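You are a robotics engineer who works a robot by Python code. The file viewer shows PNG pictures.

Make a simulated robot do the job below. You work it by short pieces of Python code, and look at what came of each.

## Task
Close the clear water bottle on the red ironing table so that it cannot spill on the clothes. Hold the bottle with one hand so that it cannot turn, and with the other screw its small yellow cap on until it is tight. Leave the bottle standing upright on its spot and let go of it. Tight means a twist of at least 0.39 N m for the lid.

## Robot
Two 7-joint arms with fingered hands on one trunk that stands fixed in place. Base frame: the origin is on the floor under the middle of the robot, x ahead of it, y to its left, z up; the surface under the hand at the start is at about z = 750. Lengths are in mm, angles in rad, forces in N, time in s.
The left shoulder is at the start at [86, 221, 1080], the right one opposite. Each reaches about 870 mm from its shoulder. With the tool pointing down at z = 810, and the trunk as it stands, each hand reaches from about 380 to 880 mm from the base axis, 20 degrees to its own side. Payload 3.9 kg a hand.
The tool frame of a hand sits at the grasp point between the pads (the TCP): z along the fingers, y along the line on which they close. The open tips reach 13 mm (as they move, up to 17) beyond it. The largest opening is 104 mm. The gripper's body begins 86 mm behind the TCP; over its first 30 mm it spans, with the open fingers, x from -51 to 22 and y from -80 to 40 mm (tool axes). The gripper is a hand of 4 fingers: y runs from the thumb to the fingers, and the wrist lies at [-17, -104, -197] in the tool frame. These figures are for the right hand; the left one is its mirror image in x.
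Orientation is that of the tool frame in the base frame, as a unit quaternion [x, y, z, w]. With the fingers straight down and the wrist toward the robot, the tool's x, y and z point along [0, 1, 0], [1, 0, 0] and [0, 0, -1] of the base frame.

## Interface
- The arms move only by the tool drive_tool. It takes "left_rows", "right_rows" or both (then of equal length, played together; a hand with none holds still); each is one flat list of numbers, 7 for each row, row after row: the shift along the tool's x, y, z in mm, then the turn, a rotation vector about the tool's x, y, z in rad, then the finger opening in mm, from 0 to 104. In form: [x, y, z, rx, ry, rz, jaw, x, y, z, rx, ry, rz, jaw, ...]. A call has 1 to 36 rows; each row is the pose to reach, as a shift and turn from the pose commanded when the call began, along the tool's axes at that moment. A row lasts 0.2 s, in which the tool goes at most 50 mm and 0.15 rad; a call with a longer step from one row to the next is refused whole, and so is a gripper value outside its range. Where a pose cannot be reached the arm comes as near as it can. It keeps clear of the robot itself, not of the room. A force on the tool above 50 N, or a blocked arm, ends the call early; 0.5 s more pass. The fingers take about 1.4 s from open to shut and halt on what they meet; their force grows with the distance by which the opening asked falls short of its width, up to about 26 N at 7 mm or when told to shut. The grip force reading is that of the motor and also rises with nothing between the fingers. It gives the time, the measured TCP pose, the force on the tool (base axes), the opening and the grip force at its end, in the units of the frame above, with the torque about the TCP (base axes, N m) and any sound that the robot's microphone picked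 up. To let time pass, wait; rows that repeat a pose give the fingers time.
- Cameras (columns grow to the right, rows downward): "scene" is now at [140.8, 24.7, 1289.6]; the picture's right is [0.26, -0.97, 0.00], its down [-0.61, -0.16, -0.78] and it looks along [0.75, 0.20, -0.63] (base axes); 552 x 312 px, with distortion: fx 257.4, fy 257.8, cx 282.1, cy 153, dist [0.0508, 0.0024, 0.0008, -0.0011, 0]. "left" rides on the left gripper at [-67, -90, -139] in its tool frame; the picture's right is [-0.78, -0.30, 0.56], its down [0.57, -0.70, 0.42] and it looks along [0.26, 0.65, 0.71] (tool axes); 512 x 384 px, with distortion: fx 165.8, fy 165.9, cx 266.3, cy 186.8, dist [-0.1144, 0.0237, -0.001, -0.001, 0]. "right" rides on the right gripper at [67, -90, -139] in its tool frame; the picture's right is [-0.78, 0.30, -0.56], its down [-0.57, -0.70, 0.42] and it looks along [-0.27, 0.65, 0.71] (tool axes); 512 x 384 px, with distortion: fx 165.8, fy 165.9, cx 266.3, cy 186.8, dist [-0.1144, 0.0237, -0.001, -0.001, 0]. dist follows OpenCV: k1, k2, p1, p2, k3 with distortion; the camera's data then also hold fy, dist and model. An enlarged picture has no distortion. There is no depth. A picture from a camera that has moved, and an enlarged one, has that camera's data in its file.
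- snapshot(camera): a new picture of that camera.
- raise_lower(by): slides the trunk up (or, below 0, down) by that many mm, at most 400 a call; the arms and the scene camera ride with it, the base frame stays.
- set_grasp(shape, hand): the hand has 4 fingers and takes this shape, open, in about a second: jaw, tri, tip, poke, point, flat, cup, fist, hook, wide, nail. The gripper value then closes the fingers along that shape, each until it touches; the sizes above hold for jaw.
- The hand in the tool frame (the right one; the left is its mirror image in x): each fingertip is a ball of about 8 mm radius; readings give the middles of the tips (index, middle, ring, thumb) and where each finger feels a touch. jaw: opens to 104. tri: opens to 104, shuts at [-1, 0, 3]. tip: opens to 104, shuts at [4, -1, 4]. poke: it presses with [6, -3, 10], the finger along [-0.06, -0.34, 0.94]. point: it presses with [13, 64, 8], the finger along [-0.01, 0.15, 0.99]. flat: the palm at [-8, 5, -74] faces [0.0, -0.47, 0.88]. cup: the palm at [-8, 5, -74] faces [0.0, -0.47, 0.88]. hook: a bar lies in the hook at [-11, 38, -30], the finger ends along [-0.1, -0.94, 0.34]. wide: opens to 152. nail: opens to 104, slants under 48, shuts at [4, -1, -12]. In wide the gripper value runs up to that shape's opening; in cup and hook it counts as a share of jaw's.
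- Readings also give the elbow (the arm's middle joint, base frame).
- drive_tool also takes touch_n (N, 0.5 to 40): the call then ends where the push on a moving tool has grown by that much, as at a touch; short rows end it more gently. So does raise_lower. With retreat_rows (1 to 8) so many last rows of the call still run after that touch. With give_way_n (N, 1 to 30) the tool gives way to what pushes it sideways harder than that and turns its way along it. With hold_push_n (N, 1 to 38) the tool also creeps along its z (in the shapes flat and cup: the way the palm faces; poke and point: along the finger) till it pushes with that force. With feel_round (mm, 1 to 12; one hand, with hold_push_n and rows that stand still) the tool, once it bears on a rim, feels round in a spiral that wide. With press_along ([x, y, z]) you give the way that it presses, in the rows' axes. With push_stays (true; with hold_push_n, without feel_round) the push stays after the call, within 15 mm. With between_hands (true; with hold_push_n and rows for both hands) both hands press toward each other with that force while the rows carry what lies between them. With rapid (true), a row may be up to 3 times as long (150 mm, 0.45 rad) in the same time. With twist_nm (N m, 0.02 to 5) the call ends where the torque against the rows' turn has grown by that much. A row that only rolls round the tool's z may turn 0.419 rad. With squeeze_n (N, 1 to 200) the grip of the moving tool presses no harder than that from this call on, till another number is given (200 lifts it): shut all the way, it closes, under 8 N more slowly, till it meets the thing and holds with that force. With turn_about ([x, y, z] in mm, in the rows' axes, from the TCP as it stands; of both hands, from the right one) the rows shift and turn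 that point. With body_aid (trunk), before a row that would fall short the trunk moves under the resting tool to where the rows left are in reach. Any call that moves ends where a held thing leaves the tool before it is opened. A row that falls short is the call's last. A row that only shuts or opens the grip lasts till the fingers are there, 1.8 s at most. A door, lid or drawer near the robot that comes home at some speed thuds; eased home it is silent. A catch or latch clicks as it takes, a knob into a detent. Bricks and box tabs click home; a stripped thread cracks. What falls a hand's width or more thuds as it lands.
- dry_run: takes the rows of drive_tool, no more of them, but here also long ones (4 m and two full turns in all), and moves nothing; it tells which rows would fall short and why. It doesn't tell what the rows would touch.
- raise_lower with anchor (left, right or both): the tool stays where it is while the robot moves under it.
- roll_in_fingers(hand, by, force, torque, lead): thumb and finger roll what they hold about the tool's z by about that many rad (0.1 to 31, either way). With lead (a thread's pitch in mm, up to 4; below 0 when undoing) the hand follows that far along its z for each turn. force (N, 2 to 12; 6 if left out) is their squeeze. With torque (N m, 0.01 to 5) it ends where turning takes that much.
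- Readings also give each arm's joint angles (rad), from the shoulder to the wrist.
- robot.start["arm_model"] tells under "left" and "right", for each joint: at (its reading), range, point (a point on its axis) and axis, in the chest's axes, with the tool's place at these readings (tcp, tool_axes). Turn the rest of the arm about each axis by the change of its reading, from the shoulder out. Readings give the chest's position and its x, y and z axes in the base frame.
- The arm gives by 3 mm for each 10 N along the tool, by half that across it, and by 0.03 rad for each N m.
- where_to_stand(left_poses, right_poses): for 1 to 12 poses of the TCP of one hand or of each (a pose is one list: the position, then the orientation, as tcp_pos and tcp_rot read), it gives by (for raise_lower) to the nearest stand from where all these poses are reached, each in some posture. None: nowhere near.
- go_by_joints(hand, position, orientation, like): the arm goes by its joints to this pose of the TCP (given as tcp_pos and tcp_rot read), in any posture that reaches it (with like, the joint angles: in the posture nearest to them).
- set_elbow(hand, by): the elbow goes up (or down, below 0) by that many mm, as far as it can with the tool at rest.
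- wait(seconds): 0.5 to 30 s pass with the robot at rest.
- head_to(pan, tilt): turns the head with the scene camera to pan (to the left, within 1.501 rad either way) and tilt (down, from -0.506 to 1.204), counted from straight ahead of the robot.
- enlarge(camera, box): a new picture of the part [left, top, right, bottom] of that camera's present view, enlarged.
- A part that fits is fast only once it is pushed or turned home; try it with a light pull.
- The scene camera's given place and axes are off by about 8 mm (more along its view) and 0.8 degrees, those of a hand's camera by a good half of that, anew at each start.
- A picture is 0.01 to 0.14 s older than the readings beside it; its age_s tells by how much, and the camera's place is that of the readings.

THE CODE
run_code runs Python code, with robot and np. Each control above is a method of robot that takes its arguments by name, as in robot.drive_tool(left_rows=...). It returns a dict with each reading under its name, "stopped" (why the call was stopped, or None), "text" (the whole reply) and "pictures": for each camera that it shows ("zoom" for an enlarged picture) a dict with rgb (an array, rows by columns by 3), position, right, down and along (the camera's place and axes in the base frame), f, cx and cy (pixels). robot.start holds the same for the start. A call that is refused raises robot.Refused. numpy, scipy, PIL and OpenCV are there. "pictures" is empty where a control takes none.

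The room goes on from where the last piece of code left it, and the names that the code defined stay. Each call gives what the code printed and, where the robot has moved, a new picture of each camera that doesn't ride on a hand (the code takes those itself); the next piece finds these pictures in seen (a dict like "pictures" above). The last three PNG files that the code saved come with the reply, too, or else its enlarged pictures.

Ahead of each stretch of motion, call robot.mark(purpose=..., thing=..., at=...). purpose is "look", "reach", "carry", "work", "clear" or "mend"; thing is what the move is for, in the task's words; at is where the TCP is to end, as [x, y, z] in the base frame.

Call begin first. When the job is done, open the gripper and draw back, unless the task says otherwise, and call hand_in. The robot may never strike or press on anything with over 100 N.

Request:
begin()

```text
The code runs in /workdir/runs/start0.
time: 0.0
left_tcp_pos: [488.4, 360.5, 1185.2]
left_tcp_rot: [0.707, 0.707, 0.0, 0.0]
left_contact_force: [0.3, 0.0, -0.9]
left_torque: [-0.02, -0.01, 0.0]
left_opening: 103.5
left_grip_force: 0.0
left_shape: jaw
left_fingertips: [[-12.2, 59.1, 2.5], [11.5, 59.6, 4.6], [35.1, 60.2, -0.7], [0.2, -60.2, 1.4]]
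left_joint angles: [0.897, 1.312, 0.126, 1.957, 1.401, -2.009, 0.602]
left_elbow: [222.3, 481.3, 1084.1]
right_tcp_pos: [503.0, -81.9, 1175.3]
right_tcp_rot: [0.707, 0.707, 0.0, -0.001]
right_contact_force: [0.3, -0.4, 0.3]
right_torque: [0.0, 0.03, -0.03]
right_opening: 103.3
right_grip_force: 0.0
right_shape: jaw
right_fingertips: [[12.3, 59.2, 3.0], [-10.7, 60.0, 3.3], [-35.4, 59.1, 0.1], [0.3, -60.7, 0.7]]
right_joint angles: [1.52, 0.935, -0.593, 2.037, 1.342, -2.011, 1.248]
right_elbow: [335.1, -364.1, 1146.4]
trunk travel left (down, up): [-525.0, 415.0]
chest position: [0.3, -0.6, 1073.4]
chest axes: [[1.0, -0.0002, -0.0002], [0.0002, 1.0, -0.0001], [0.0002, 0.0001, 1.0]]
head pan, tilt: [0.265, 0.679]
at 0 s; pictures: scene
```

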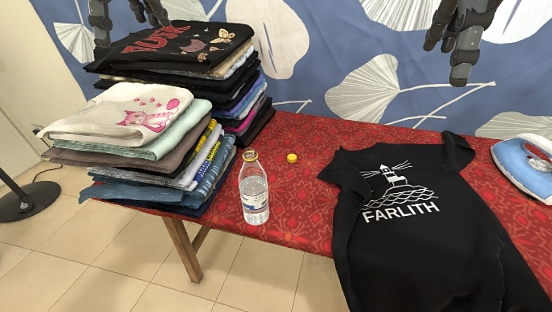

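```python
import numpy as np, json
from PIL import Image
s=robot.start
print({k:v for k,v in s.items() if k not in('pictures','text')})
for k,v in s['pictures'].items(): print(k,{a:b for a,b in v.items() if a!='rgb'})
z=robot.enlarge(camera='scene',box=[215,135,325,235])
print(z['text']); print({a:b for a,b in z['pictures']['zoom'].items() if a!='rgb'}, z['pictures']['zoom']['rgb'].shape)
Image.fromarray(z['pictures']['zoom']['rgb']).save('z0.png')
l=robot.snapshot(camera='left'); r=robot.snapshot(camera='right')
Image.fromarray(l['pictures']['left']['rgb']).save('l0.png')
Image.fromarray(r['pictures']['right']['rgb']).save('r0.png')
print({a:b for a,b in l['pictures']['left'].items() if a!='rgb'})
print({a:b for a,b in r['pictures']['right'].items() if a!='rgb'})
```

```text
{'stopped': None, 'time': 0.0, 'left_tcp_pos': [488.4, 360.5, 1185.2], 'left_tcp_rot': [0.707, 0.707, 0.0, 0.0], 'left_contact_force': [0.3, 0.0, -0.9], 'left_torque': [-0.02, -0.01, 0.0], 'left_opening': 103.5, 'left_grip_force': 0.0, 'left_shape': 'jaw', 'left_fingertips': [[-12.2, 59.1, 2.5], [11.5, 59.6, 4.6], [35.1, 60.2, -0.7], [0.2, -60.2, 1.4]], 'left_joint angles': [0.897, 1.312, 0.126, 1.957, 1.401, -2.009, 0.602], 'left_elbow': [222.3, 481.3, 1084.1], 'right_tcp_pos': [503.0, -81.9, 1175.3], 'right_tcp_rot': [0.707, 0.707, 0.0, -0.001], 'right_contact_force': [0.3, -0.4, 0.3], 'right_torque': [0.0, 0.03, -0.03], 'right_opening': 103.3, 'right_grip_force': 0.0, 'right_shape': 'jaw', 'right_fingertips': [[12.3, 59.2, 3.0], [-10.7, 60.0, 3.3], [-35.4, 59.1, 0.1], [0.3, -60.7, 0.7]], 'right_joint angles': [1.52, 0.935, -0.593, 2.037, 1.342, -2.011, 1.248], 'right_elbow': [335.1, -364.1, 1146.4], 'trunk travel left (down, up)': [-525.0, 415.0], 'chest position': [0.3, -0.6, 1073.4], 'chest axes':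 [[1.0, -0.0002, -0.0002], [0.0002, 1.0, -0.0001], [0.0002, 0.0001, 1.0]], 'head pan, tilt': [0.265, 0.679], 'arm_model': {'left': {'at': [0.89727, 1.31231, 0.12514, 1.95582, 1.4015, -2.00852, 0.60249], 'range': [[-1.15192, 2.96706], [-0.40143, 2.56563], [-2.56563, 2.56563], [0.03491, 2.51327], [-2.86234, 2.86234], [-2.00713, 2.00713], [-3.00197, 3.00197]], 'point': [[69.8, 153.4, 0.1], [85.9, 220.7, 7.5], [121.8, 299.4, 1.9], [221.6, 477.7, 13.2], [276.2, 444.7, 106.6], [383.2, 376.6, 310.1], [416.3, 376.6, 266.1]], 'axis': [[0.0001, -0.9553, -0.2956], [0.6237, -0.231, 0.7468], [-0.4141, -0.9079, 0.065], [0.7357, -0.3759, -0.5635], [-0.3412, 0.513, -0.7877], [-0.4527, -0.8241, -0.3405], [-0.6015, 0.0003, 0.7989]], 'slides': [False, False, False, False, False, False, False], 'tcp': [487.5, 359.7, 113.5], 'tool_axes': [[0.0001, 1.0, -0.0003], [1.0, -0.0001, -0.0004], [-0.0004, -0.0003, -1.0]]}, 'right': {'at': [1.51983, 0.9355, -0.59341, 2.03593, 1.34163, -2.0101, 1.24808], 'range': [[-1.15192, 2.96706], [-0.40143, 2.56563], [-2.56563, 2.56563], [0.03491, 2.51327], [-2.86234, 2.86234], [-2.00713, 2.00713], [-3.00197, 3.00197]], 'point': [[69.8, -153.6, 0.1], [90.3, -217.4, 18.7], [160.0, -267.6, 30.5], [333.9, -364.9, 77.3], [357.3, -277.8, 145.4], [397.8, -98.4, 299.3], [430.9, -98.4, 255.4]], 'axis': [[-0.0001, -0.9554, 0.2954], [-0.0508, -0.2951, -0.9541], [0.8037, -0.5793, 0.1364], [-0.4632, -0.465, 0.7545], [-0.0266, 0.8582, 0.5126], [0.7575, -0.3173, 0.5705], [0.6017, 0.0002, -0.7987]], 'slides': [False, False, False, False, False, False, False], 'tcp': [502.2, -81.6, 102.7], 'tool_axes': [[0.0001, 1.0, 0.0003], [1.0, -0.0001, -0.0002], [-0.0002, 0.0003, -1.0]]}}}
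scene {'position': array([ 140.8,   24.7, 1289.6]), 'right': array([ 0.2612, -0.9653,  0.    ]), 'down': array([-0.6068, -0.1643, -0.7777]), 'along': array([ 0.7507,  0.2031, -0.6287]), 'f': 257.4, 'cx': 282.1, 'cy': 153.0, 'fy': 257.8, 'dist': array([ 0.0508,  0.0024,  0.0008, -0.0011,  0.    ]), 'model': 'radial', 'age_s': 0.045}
right {'position': array([ 412.7,  -14.7, 1312.4]), 'right': array([ 0.2967, -0.7751,  0.5578]), 'down': array([-0.7014, -0.5733, -0.4236]), 'along': array([ 0.6481, -0.2656, -0.7138]), 'f': 165.8, 'cx': 266.3, 'cy': 186.8, 'fy': 165.9, 'dist': array([-0.1144,  0.0237, -0.001 , -0.001 ,  0.    ]), 'model': 'radial', 'age_s': 0.026}
left {'position': array([ 398.7,  292.5, 1324.1]), 'right': array([-0.2954, -0.776 , -0.5573]), 'down': array([-0.7012,  0.5723, -0.4253]), 'along': array([ 0.649 ,  0.2651, -0.7132]), 'f': 165.8, 'cx': 266.3, 'cy': 186.8, 'fy': 165.9, 'dist': array([-0.1144,  0.0237, -0.001 , -0.001 ,  0.    ]), 'model': 'radial', 'age_s': 0.044}
3.16 times; it has an f, cx and cy of its own
{'position': array([ 140.8,   24.7, 1289.6]), 'right': array([ 0.2612, -0.9653,  0.    ]), 'down': array([-0.6068, -0.1643, -0.7777]), 'along': array([ 0.7507,  0.2031, -0.6287]), 'f': 814.3, 'cx': 313.8, 'cy': 56.9, 'age_s': 0.045} (315, 552, 3)
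{'position': array([ 398.7,  292.5, 1324.1]), 'right': array([-0.2954, -0.776 , -0.5573]), 'down': array([-0.7012,  0.5723, -0.4253]), 'along': array([ 0.649 ,  0.2651, -0.7132]), 'f': 165.8, 'cx': 266.3, 'cy': 186.8, 'fy': 165.9, 'dist': array([-0.1144,  0.0237, -0.001 , -0.001 ,  0.    ]), 'model': 'radial', 'age_s': 0.044}
{'position': array([ 412.7,  -14.7, 1312.4]), 'right': array([ 0.2967, -0.7751,  0.5578]), 'down': array([-0.7014, -0.5733, -0.4236]), 'along': array([ 0.6481, -0.2656, -0.7138]), 'f': 165.8, 'cx': 266.3, 'cy': 186.8, 'fy': 165.9, 'dist': array([-0.1144,  0.0237, -0.001 , -0.001 ,  0.    ]), 'model': 'radial', 'age_s': 0.026}
at 0 s; pictures: z0.png, l0.png, r0.png
```

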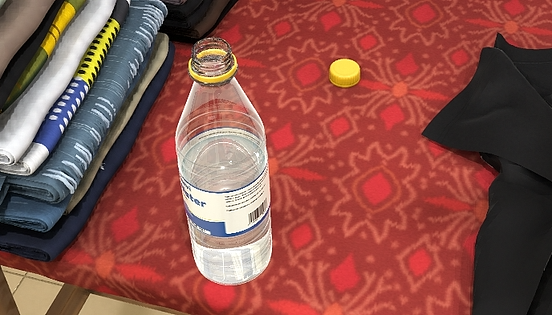

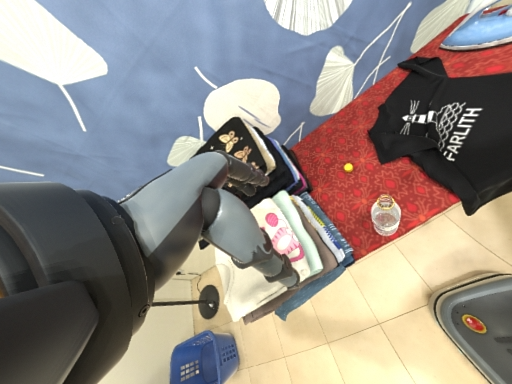

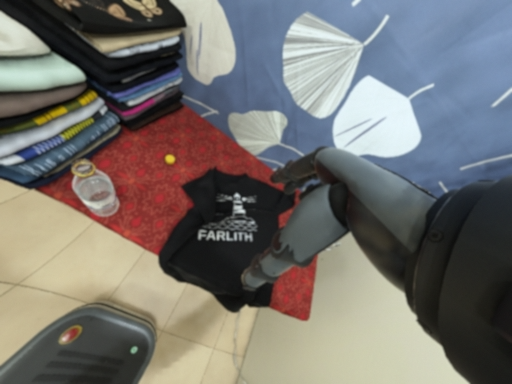

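```python
import cv2
from scipy.spatial.transform import Rotation as Rot
def cam(p): return {a:b for a,b in p.items() if a!='rgb'}
def ray(p,u,v):
    fy=p.get('fy',p['f'])
    if 'dist' in p and p['dist'] is not None:
        K=np.array([[p['f'],0,p['cx']],[0,fy,p['cy']],[0,0,1.]])
        x,y=cv2.undistortPointsIter(np.array([[[u,v]]],float),K,np.array(p['dist'],float),None,None,(cv2.TERM_CRITERIA_COUNT|cv2.TERM_CRITERIA_EPS,100,1e-9))[0,0]
    else:
        x=(u-p['cx'])/p['f']; y=(v-p['cy'])/fy
    d=x*np.array(p['right'])+y*np.array(p['down'])+np.array(p['along'])
    return np.array(p['position'],float), d/np.linalg.norm(d)
def proj(p,P):
    P=np.atleast_2d(np.array(P,float))-np.array(p['position'])
    c=np.stack([P@p['right'],P@p['down'],P@p['along']],1)
    fy=p.get('fy',p['f'])
    K=np.array([[p['f'],0,p['cx']],[0,fy,p['cy']],[0,0,1.]])
    d=np.array(p['dist'],float) if 'dist' in p else np.zeros(5)
    return cv2.projectPoints(c,np.zeros(3),np.zeros(3),K,d)[0][:,0]
def onz(p,u,v,z):
    o,d=ray(p,u,v); return o+d*(z-o[2])/d[2]
def tri(*rays):
    A=np.zeros((3,3));b=np.zeros(3)
    for o,d in rays:
        M=np.eye(3)-np.outer(d,d);A+=M;b+=M@o
    P=np.linalg.solve(A,b)
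    return P,[round(float(np.linalg.norm((np.eye(3)-np.outer(d,d))@(P-o))),1) for o,d in rays]
def zoom(c,box,name,sc=1):
    z=robot.enlarge(camera=c,box=[int(b) for b in box]); p=z['pictures']['zoom']
    im=Image.fromarray(p['rgb'])
    if sc!=1: im=im.resize((int(im.width*sc),int(im.height*sc)),Image.BICUBIC)
    im.save(name); print(name,p['rgb'].shape,z['text'][:60],p['f'],p['cx'],p['cy']); return p
np.set_printoptions(precision=2,suppress=True)
zs=zoom('scene',[228,140,312,192],'a.png',2)
zl=zoom('left',[335,155,420,240],'b.png',2)
zr=zoom('right',[62,135,182,225],'c.png',2)
```

```text
a.png (315, 552, 3) 6.07 times; it has an f, cx and cy of its own 1561.6 348.8 78.4
b.png (384, 512, 3) 4.05 times; it has an f, cx and cy of its own 671.5 -235.2 141.9
c.png (384, 512, 3) 3.45 times; it has an f, cx and cy of its own 571.2 810.8 217.6
at 0 s; pictures: a.png, b.png, c.png
```

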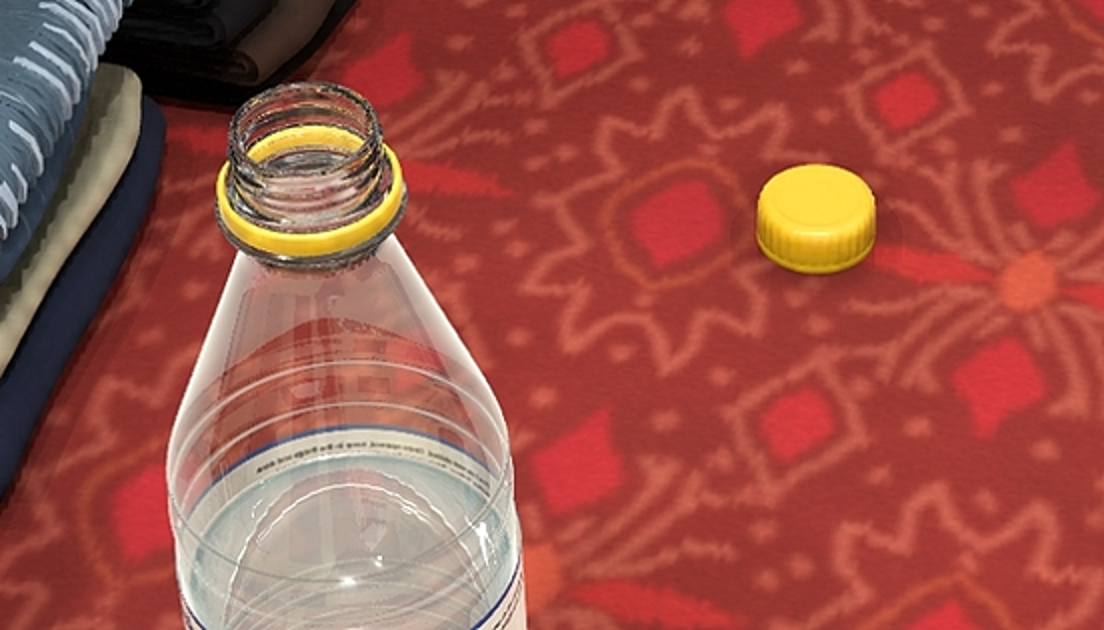

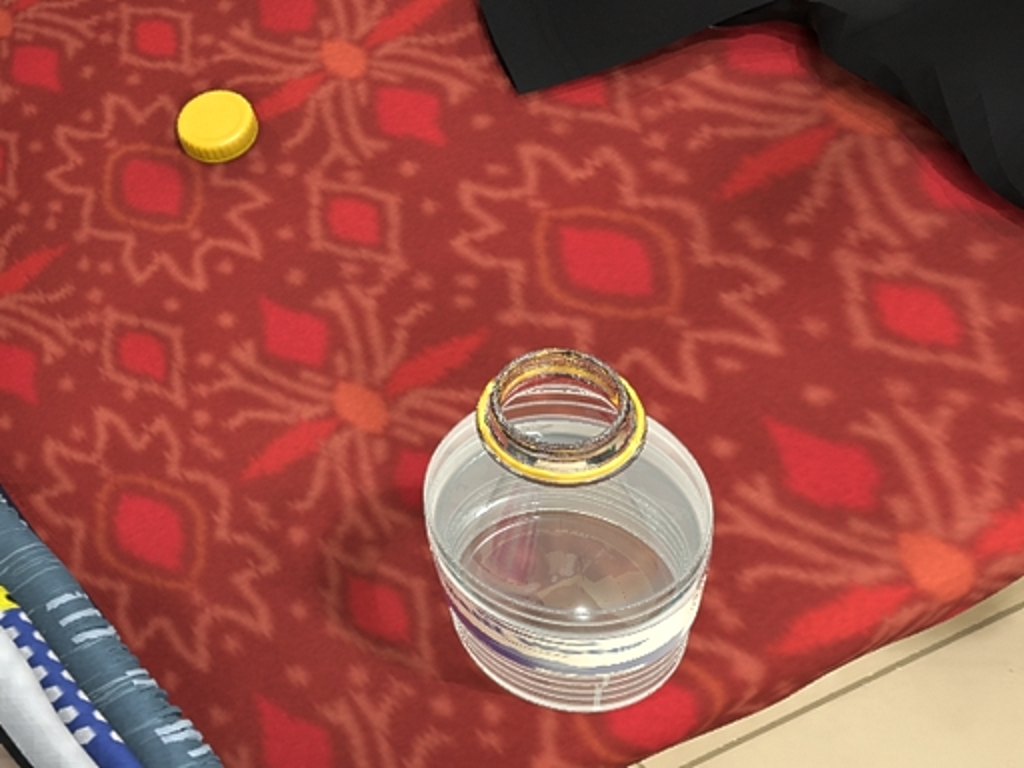

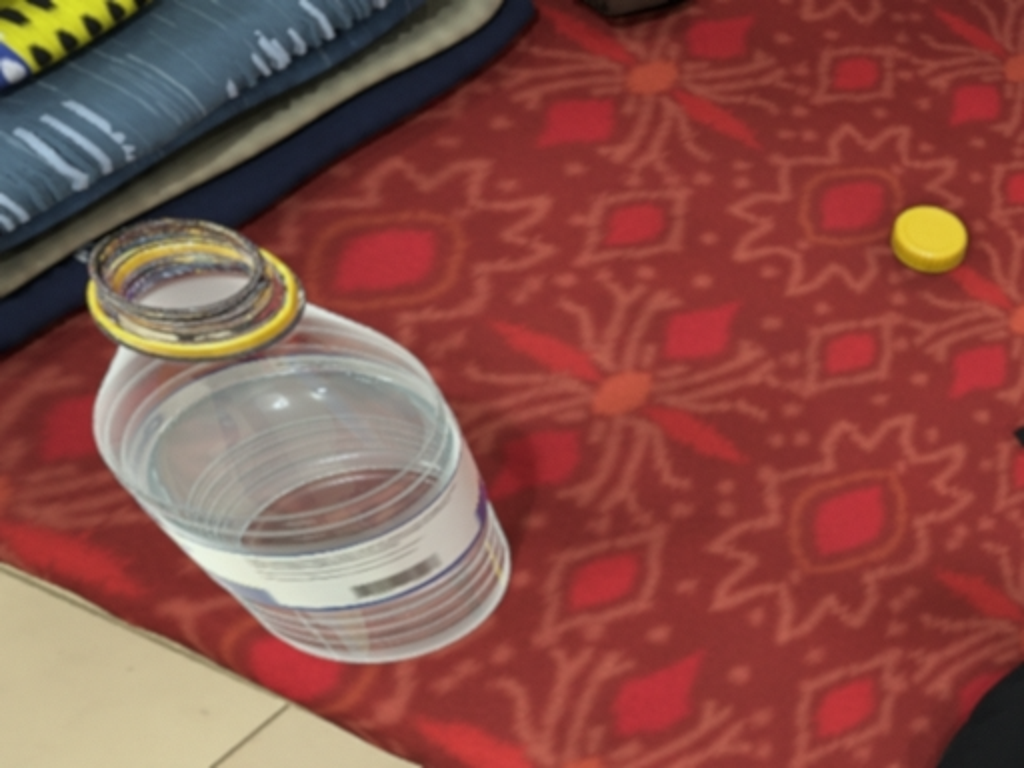

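```python
def R2(p,u,v,sc=2): return ray(p,(u+.5)/sc-.5,(v+.5)/sc-.5)
pts={'cap':[(817,196),(216,119),(930,232)],'mouth':[(305,130),(560,399),(177,267)],
'dia':[(680,222),(153,188),(852,205)],'dot':[(1028,282),(343,59),None],'dot2':[None,(360,408),(621,393)],'dia2':[(797,424),(352,220),(849,352)],
'ring':[(311,190),(561,423),(196,298)]}
for k,v in pts.items():
    rs=[R2(p,*q) for p,q in zip((zs,zl,zr),v) if q]
    print(k,*tri(*rs))
    if len(rs)==3:
        print('   sl',*tri(rs[0],rs[1]),'sr',*tri(rs[0],rs[2]),'lr',*tri(rs[1],rs[2]))
zs2=zoom('scene',[200,140,310,232],'a.png',2)
zs3=zoom('scene',[20,0,300,230],'b.png',2)
```

```text
cap [754.61 163.7  757.52] [9.8, 8.7, 5.3]
   sl [754.4  165.56 761.  ] [8.8, 8.8] sr [732.52 152.04 787.25] [1.9, 1.9] lr [763.82 166.63 734.11] [0.4, 0.4]
mouth [514.59 198.6  958.47] [7.9, 6.9, 5.1]
   sl [515.57 200.41 961.13] [6.9, 6.9] sr [507.32 188.01 973.03] [2.4, 2.4] lr [515.08 201.94 944.9 ] [0.4, 0.4]
dia [751.39 200.81 743.26] [9.9, 8.9, 5.2]
   sl [751.28 202.43 746.64] [9.0, 9.0] sr [730.01 187.34 773.  ] [1.8, 1.8] lr [760.35 205.21 719.55] [0.4, 0.4]
dot [753.78 107.72 744.77] [8.5, 8.5]
dot2 [620.43 203.17 718.2 ] [0.3, 0.3]
dia2 [685.31 151.44 742.58] [9.0, 8.1, 5.6]
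   sl [685.96 153.45 745.53] [8.1, 8.1] sr [668.04 141.09 770.56] [1.9, 1.9] lr [692.03 153.73 719.15] [0.3, 0.3]
ring [514.25 198.71 945.16] [8.4, 7.5, 5.3]
   sl [515.01 200.65 948.23] [7.4, 7.4] sr [506.95 187.72 960.69] [2.5, 2.5] lr [514.81 202.24 930.1 ] [0.2, 0.2]
a.png (315, 552, 3) 3.44 times; it has an f, cx and cy of its own 885.8 368.3 44.4
b.png (315, 552, 3) 1.39 times; it has an f, cx and cy of its own 357.0 383.3 208.3
at 0 s; pictures: a.png, b.png
```

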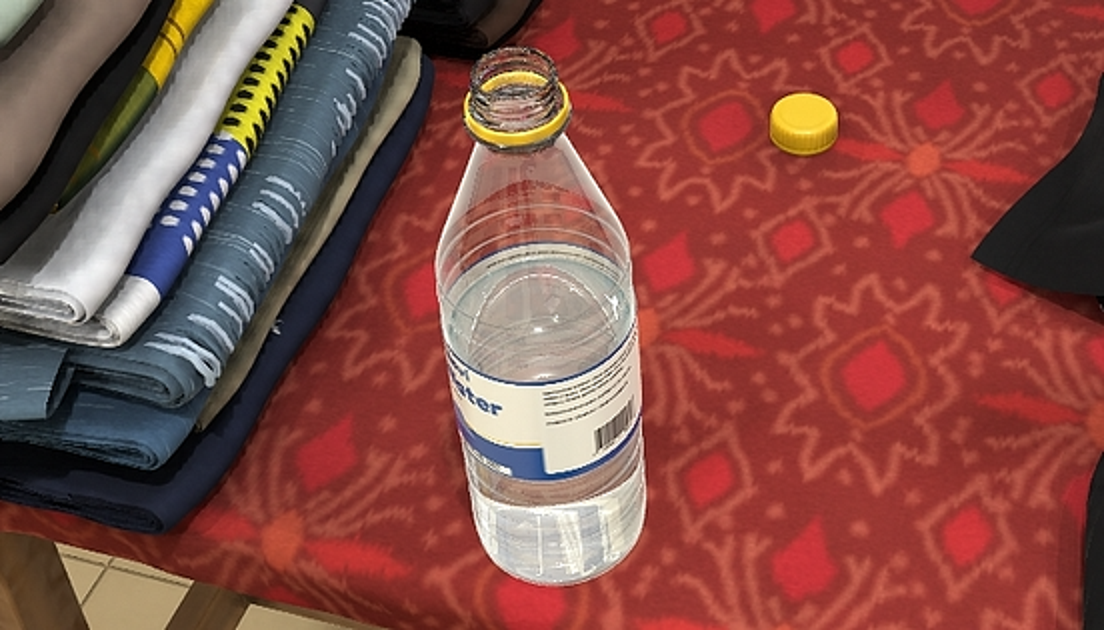

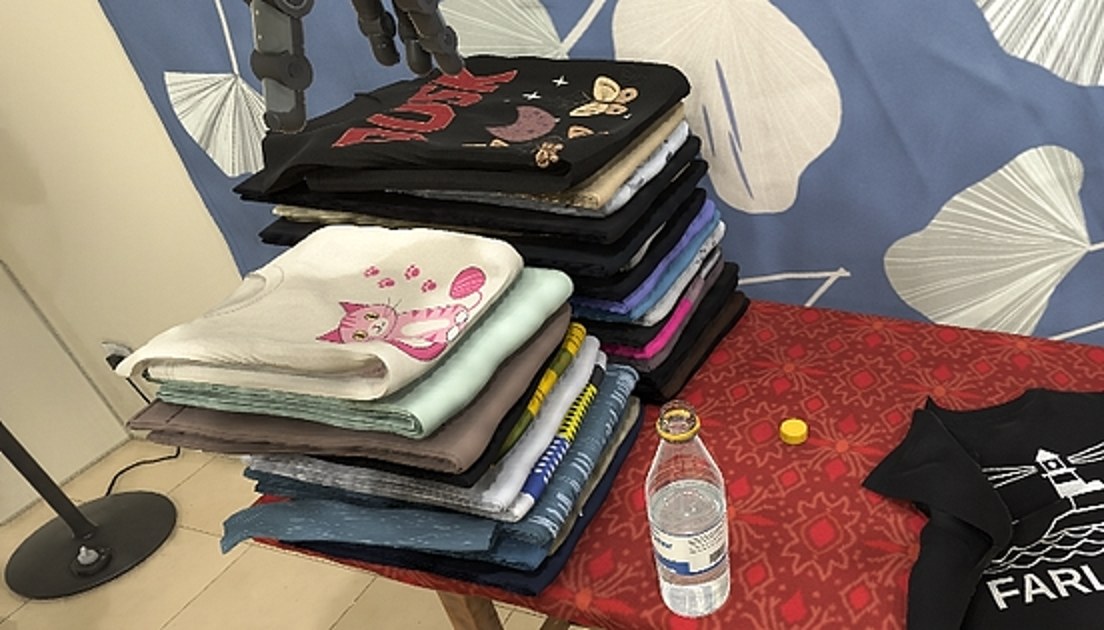

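```python
def grab(c,box):
    return robot.enlarge(camera=c,box=[int(b) for b in box])['pictures']['zoom']
def ortho(p,x0,x1,y0,y1,z,res=1.0):
    xs=np.arange(x1,x0,-res); ys=np.arange(y1,y0,-res)
    X,Y=np.meshgrid(xs,ys,indexing='ij')
    P=np.stack([X.ravel(),Y.ravel(),np.full(X.size,z)],1)-p['position']
    c=np.stack([P@p['right'],P@p['down'],P@p['along']],1)
    u=(c[:,0]/c[:,2]*p['f']+p['cx']).reshape(X.shape).astype(np.float32)
    v=(c[:,1]/c[:,2]*p['f']+p['cy']).reshape(X.shape).astype(np.float32)
    return cv2.remap(p['rgb'],u,v,cv2.INTER_CUBIC),u,v
S=grab('scene',[190,105,400,260]); L=grab('left',[285,95,440,260]); Rr=grab('right',[30,100,230,260])
O=[ortho(p,430,1000,-50,380,745) for p in (S,L,Rr)]
Image.fromarray(np.hstack([o[0] for o in O])).save('a.png')
zf=zoom('scene',[400,0,520,95],'b.png',2)
zg=zoom('scene',[75,0,185,65],'c.png',2)
```

```text
b.png (315, 552, 3) 3.37 times; it has an f, cx and cy of its own 868.3 -303.8 502.6
c.png (315, 552, 3) 4.88 times; it has an f, cx and cy of its own 1255.9 993.2 728.2
at 0 s; pictures: a.png, b.png, c.png
```

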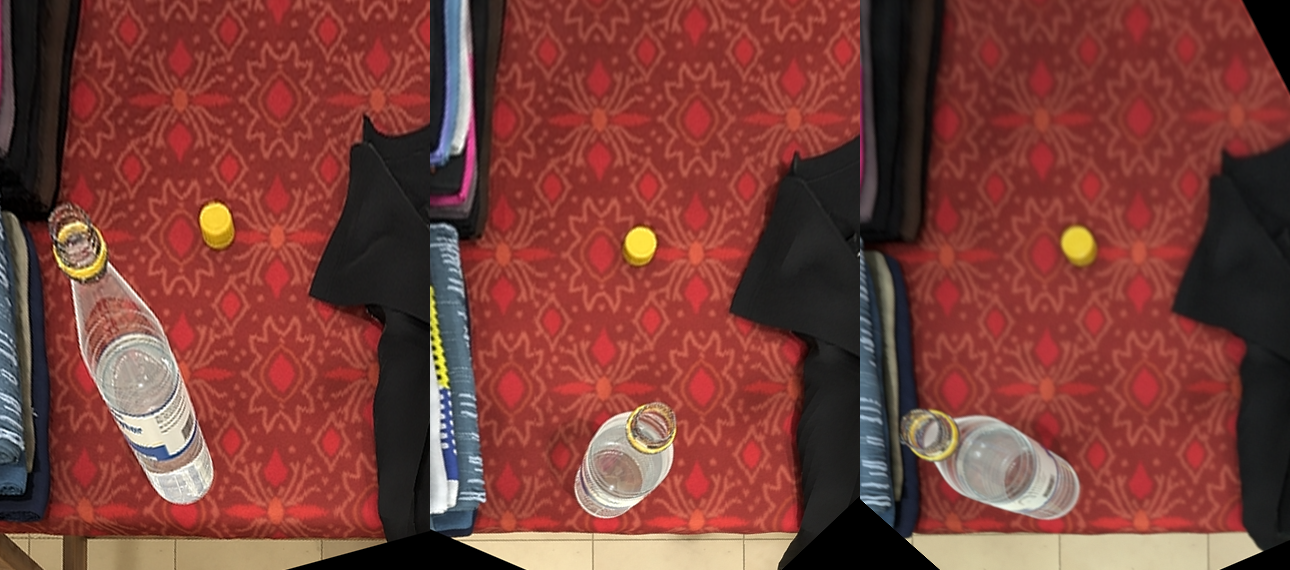

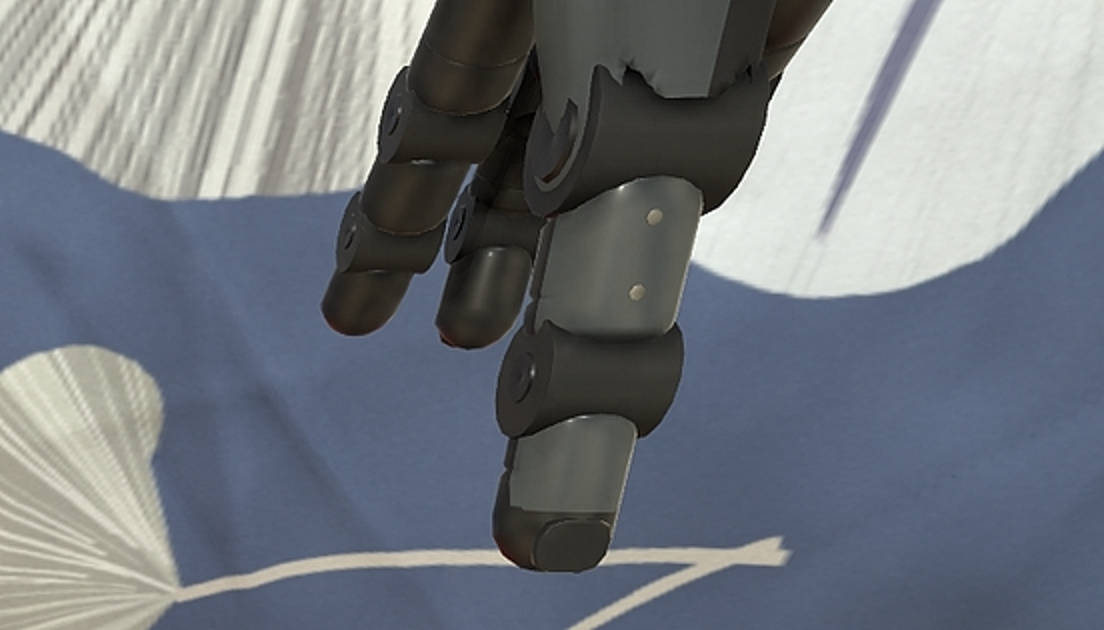

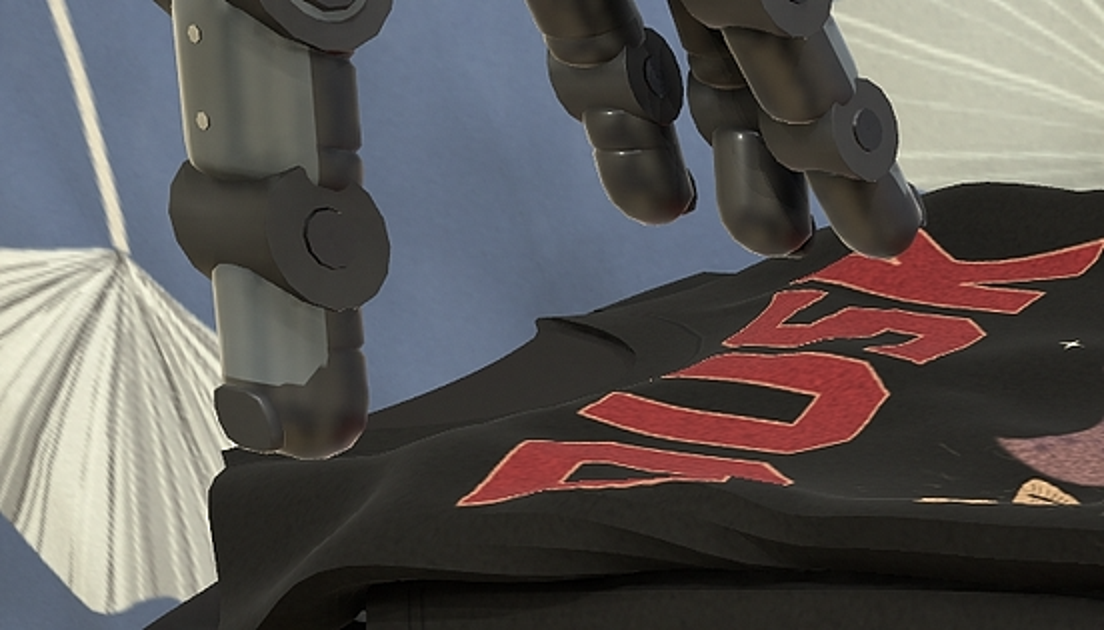

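```python
from scipy.optimize import least_squares
def redmask(im):
    im=im.astype(float); m=((im[...,0]>1.35*im[...,1])&(im[...,0]>1.35*im[...,2])&(im[...,0]>70)).astype(np.uint8)
    return m
def feat(im):
    g=im.astype(np.float32); g=g[...,1]*1.0+0.3*g[...,0]
    return cv2.GaussianBlur(g,(0,0),1.2)-cv2.GaussianBlur(g,(0,0),8)
def match(Oa,Ob,h=20,sr=35,step=30,off=(0,0),th=0.75):
    A,B=feat(Oa[0]),feat(Ob[0]); ma,mb=redmask(Oa[0]),redmask(Ob[0]); out={}
    for i in range(h+2,A.shape[0]-h-2,step):
        for j in range(h+2,A.shape[1]-h-2,step):
            if ma[i-h:i+h+1,j-h:j+h+1].mean()<0.995: continue
            i0,j0=max(0,i+off[0]-h-sr),max(0,j+off[1]-h-sr)
            W=B[i0:i+off[0]+h+sr+1,j0:j+off[1]+h+sr+1]
            if min(W.shape)<2*h+4: continue
            r=cv2.matchTemplate(W,A[i-h:i+h+1,j-h:j+h+1],cv2.TM_CCOEFF_NORMED)
            a,b=np.unravel_index(r.argmax(),r.shape)
            if r[a,b]<th or a in(0,r.shape[0]-1) or b in (0,r.shape[1]-1): continue
            da=0.5*(r[a-1,b]-r[a+1,b])/(r[a-1,b]-2*r[a,b]+r[a+1,b]); db=0.5*(r[a,b-1]-r[a,b+1])/(r[a,b-1]-2*r[a,b]+r[a,b+1])
            I,J=i0+h+a,j0+h+b
            if mb[I-h:I+h+1,J-h:J+h+1].mean()<0.99: continue
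            from scipy.ndimage import map_coordinates as mc
            out[(i,j)]=((float(Oa[1][i,j]),float(Oa[2][i,j])),(float(mc(Ob[1],[[I+da],[J+db]],order=1)[0]),float(mc(Ob[2],[[I+da],[J+db]],order=1)[0])),(I+da-i,J+db-j))
    return out
mLS=match(O[1],O[0],off=(-15,10),sr=20); mLR=match(O[1],O[2],off=(0,12),sr=15)
print(len(mLS),len(mLR))
def corr(p,e):
    q=dict(p); M=np.stack([p['right'],p['down'],p['along']],1)
    U,_,Vt=np.linalg.svd(M); M=U@Vt
    q['position']=np.array(p['position'])+M@e[:3]; M=M@Rot.from_rotvec(e[3:6]).as_matrix()
    q['right'],q['down'],q['along']=M.T; return q
def tipsW(r,h):
    return np.array(r[h+'_tcp_pos'])+Rot.from_quat(r[h+'_tcp_rot']).apply(np.array(r[h+'_fingertips']))
tr,tl=tipsW(s,'right'),tipsW(s,'left')
print(proj(zf,tr)*2,proj(zg,tl)*2)
def h2(u,v): return ((u+.5)/2-.5,(v+.5)/2-.5)
fing=[(zf,tr[0],h2(358,300)),(zf,tr[1],h2(478,311)),(zf,tr[3],h2(548,527)),(zg,tl[0],h2(872,213)),(zg,tl[1],h2(762,213)),(zg,tl[2],h2(641,180)),(zg,tl[3],h2(310,408))]
def res(x,zprior=True):
    eS,eL,eR,zt=x[:6],x[6:12],x[12:18],x[18]
    r=[]
    cS,cL,cR=corr(S,eS),corr(L,eL),corr(Rr,eR)
    for m,cb in((mLS,cS),(mLR,cR)):
        for a,b,_ in m.values():
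            r+=list((onz(cL,*a,zt)-onz(cb,*b,zt))[:2]/0.7)
    for k in('cap','mouth','ring'):
        rs=[R2(corr(p,e),*q) for p,e,q in zip((zs,zl,zr),(eS,eL,eR),pts[k])]
        P,_=tri(*rs)
        for o,d in rs: r+=list((np.eye(3)-np.outer(d,d))@(P-o)/0.7)
    for p,P,uv in fing:
        o,d=ray(corr(p,eS),*uv); r+=list((np.eye(3)-np.outer(d,d))@(P-o)/2.0)
    r+=list(eS[:3]/[5,5,8])+list(eS[3:]/0.009)+list(eL[:3]/[3,3,4])+list(eL[3:]/0.006)+list(eR[:3]/[3,3,4])+list(eR[3:]/0.006)
    r.append((zt-750)/(15 if zprior else 1000))
    return np.array(r)
x0=np.zeros(19);x0[18]=745
sol=least_squares(res,x0,loss='soft_l1',x_scale=np.r_[[1,1,1,.002,.002,.002]*3,1])
x=sol.x; np.set_printoptions(precision=3,suppress=True)
print(x[:6],x[6:12],x[12:18],x[18],np.sqrt(np.mean(sol.fun**2)))
print('sd',np.sqrt(np.diag(np.linalg.inv(sol.jac.T@sol.jac))))
for k,v in pts.items():
    rs=[R2(corr(p,e),*q) for p,e,q in zip((zs,zl,zr),(x[:6],x[6:12],x[12:18]),v) if q]
    print(k,*tri(*rs))
for p,P,uv in fing:
    o,d=ray(corr(p,x[:6]),*uv); print((np.eye(3)-np.outer(d,d))@(P-o))
```

```text
92 108
[[333.74 308.02]
 [449.65 317.49]
 [586.33 313.14]
 [529.45 527.99]] [[804.89 213.7 ]
 [693.72 217.41]
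 [572.02 175.68]
 [200.08 400.69]]
[-2.384  1.725 -6.107 -0.004 -0.012 -0.003] [-1.223 -2.891 -7.632 -0.     0.002 -0.001] [-0.87  -1.646 -4.079  0.002 -0.011  0.012] 754.3052365876504 0.31519501574257996
sd [2.171 1.212 1.593 0.002 0.003 0.003 2.681 1.325 2.294 0.003 0.003 0.003
 1.763 1.862 2.229 0.003 0.003 0.003 5.274]
cap [744.198 168.484 768.489] [0.6, 0.8, 0.2]
mouth [508.813 201.591 965.565] [0.4, 0.4, 0.1]
dia [741.276 205.302 754.091] [0.7, 0.9, 0.7]
dot [742.771 111.255 753.465] [0.4, 0.4]
dot2 [607.511 203.801 753.589] [0.3, 0.3]
dia2 [675.915 156.288 753.503] [0.5, 0.1, 0.4]
ring [508.428 201.78  952.325] [0.8, 0.9, 0.2]
[-0.179 -0.432 -0.299]
[ 0.101  0.445 -0.08 ]
[ 0.336 -0.21   1.061]
[-0.011  0.046  0.093]
[-0.132 -0.009 -0.518]
[ 0.518 -0.392  0.644]
[-1.14   1.484  1.452]
at 0 s; pictures: none, as the robot has not moved
```

```python
eS,eL,eR,ZT=x[:6].copy(),x[6:12].copy(),x[12:18].copy(),x[18]
from PIL import ImageDraw
def circ(c,r,n=60):
    t=np.linspace(0,2*np.pi,n); return np.stack([c[0]+r*np.cos(t),c[1]+r*np.sin(t),np.full(n,c[2])],1)
def draw(p,e,curves,name,sc=2,col=(0,255,0)):
    im=Image.fromarray(p['rgb']).resize((int(p['rgb'].shape[1]*sc),int(p['rgb'].shape[0]*sc)),Image.BICUBIC); d=ImageDraw.Draw(im); q=corr(p,e)
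    for c in curves:
        uv=(proj(q,c)+.5)*sc-.5
        if len(uv)==1: d.ellipse([uv[0,0]-2,uv[0,1]-2,uv[0,0]+2,uv[0,1]+2],fill=col)
        else: d.line([tuple(a) for a in uv],fill=col,width=1)
    if name: im.save(name)
    return im
B=np.array([508.7,201.6]); C=np.array([744.2,168.5])
cur=[circ([*B,965.5],18),circ([*B,952],22.5),circ([*B,ZT+3],33),circ([*B,ZT+130],35),circ([*B,ZT+70],35),circ([*C,768.5],15),circ([*C,ZT],15.5)]
draw(zs2,eS,cur,'a.png'); draw(zl,eL,cur,'b.png'); draw(zs,eS,cur,'c.png')
```

```text
at 0 s; pictures: a.png, b.png, c.png
```

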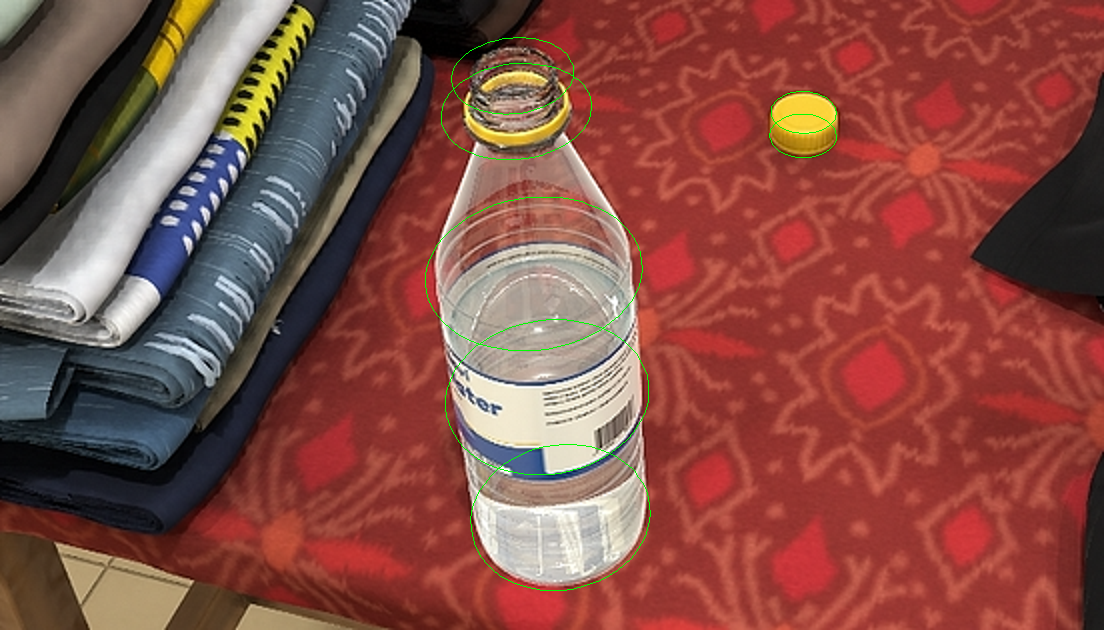

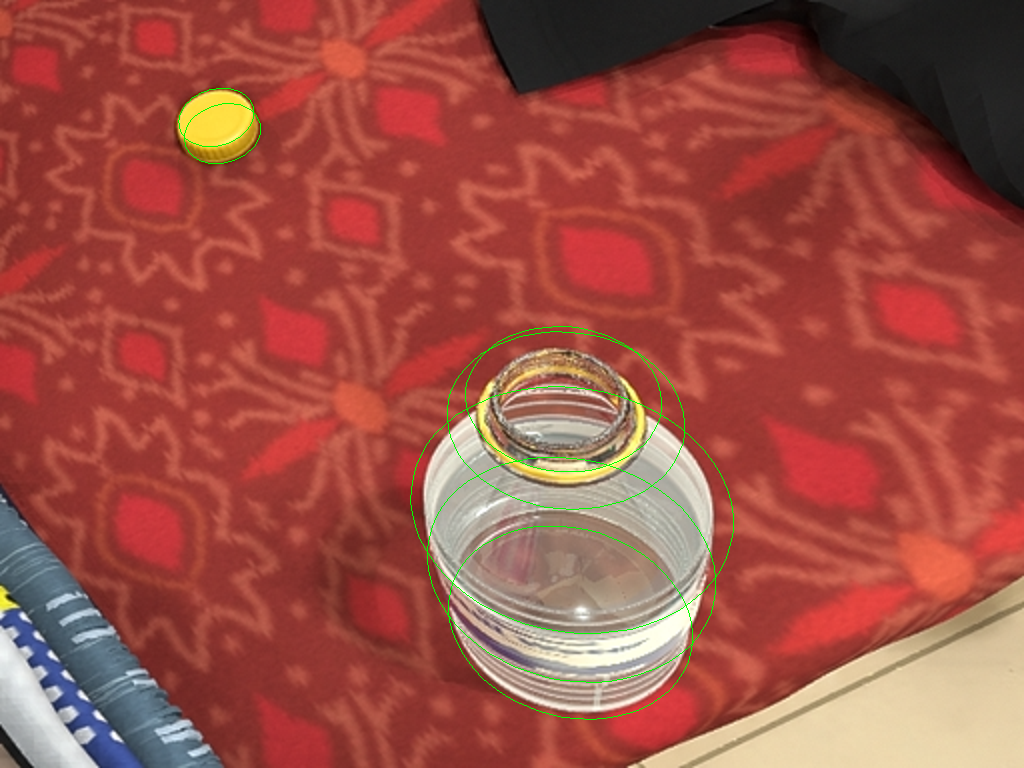

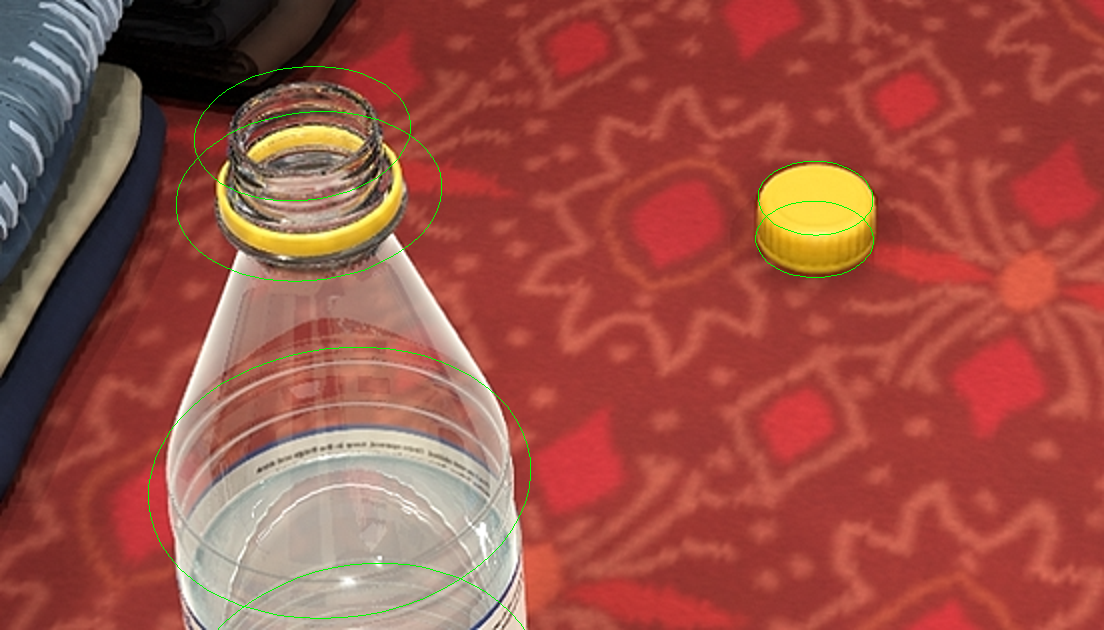

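```python
a_=zoom('left',[190,105,370,330],'a.png',2)
b_=zoom('right',[0,0,200,200],'b.png',2)
c_=zoom('scene',[30,10,290,230],'c.png',2)
```

```text
a.png (384, 512, 3) 1.53 times; it has an f, cx and cy of its own 253.7 230.5 134.5
b.png (384, 512, 3) 1.68 times; it has an f, cx and cy of its own 277.8 540.1 357.9
c.png (315, 552, 3) 1.45 times; it has an f, cx and cy of its own 372.5 400.0 203.7
at 0 s; pictures: a.png, b.png, c.png
```

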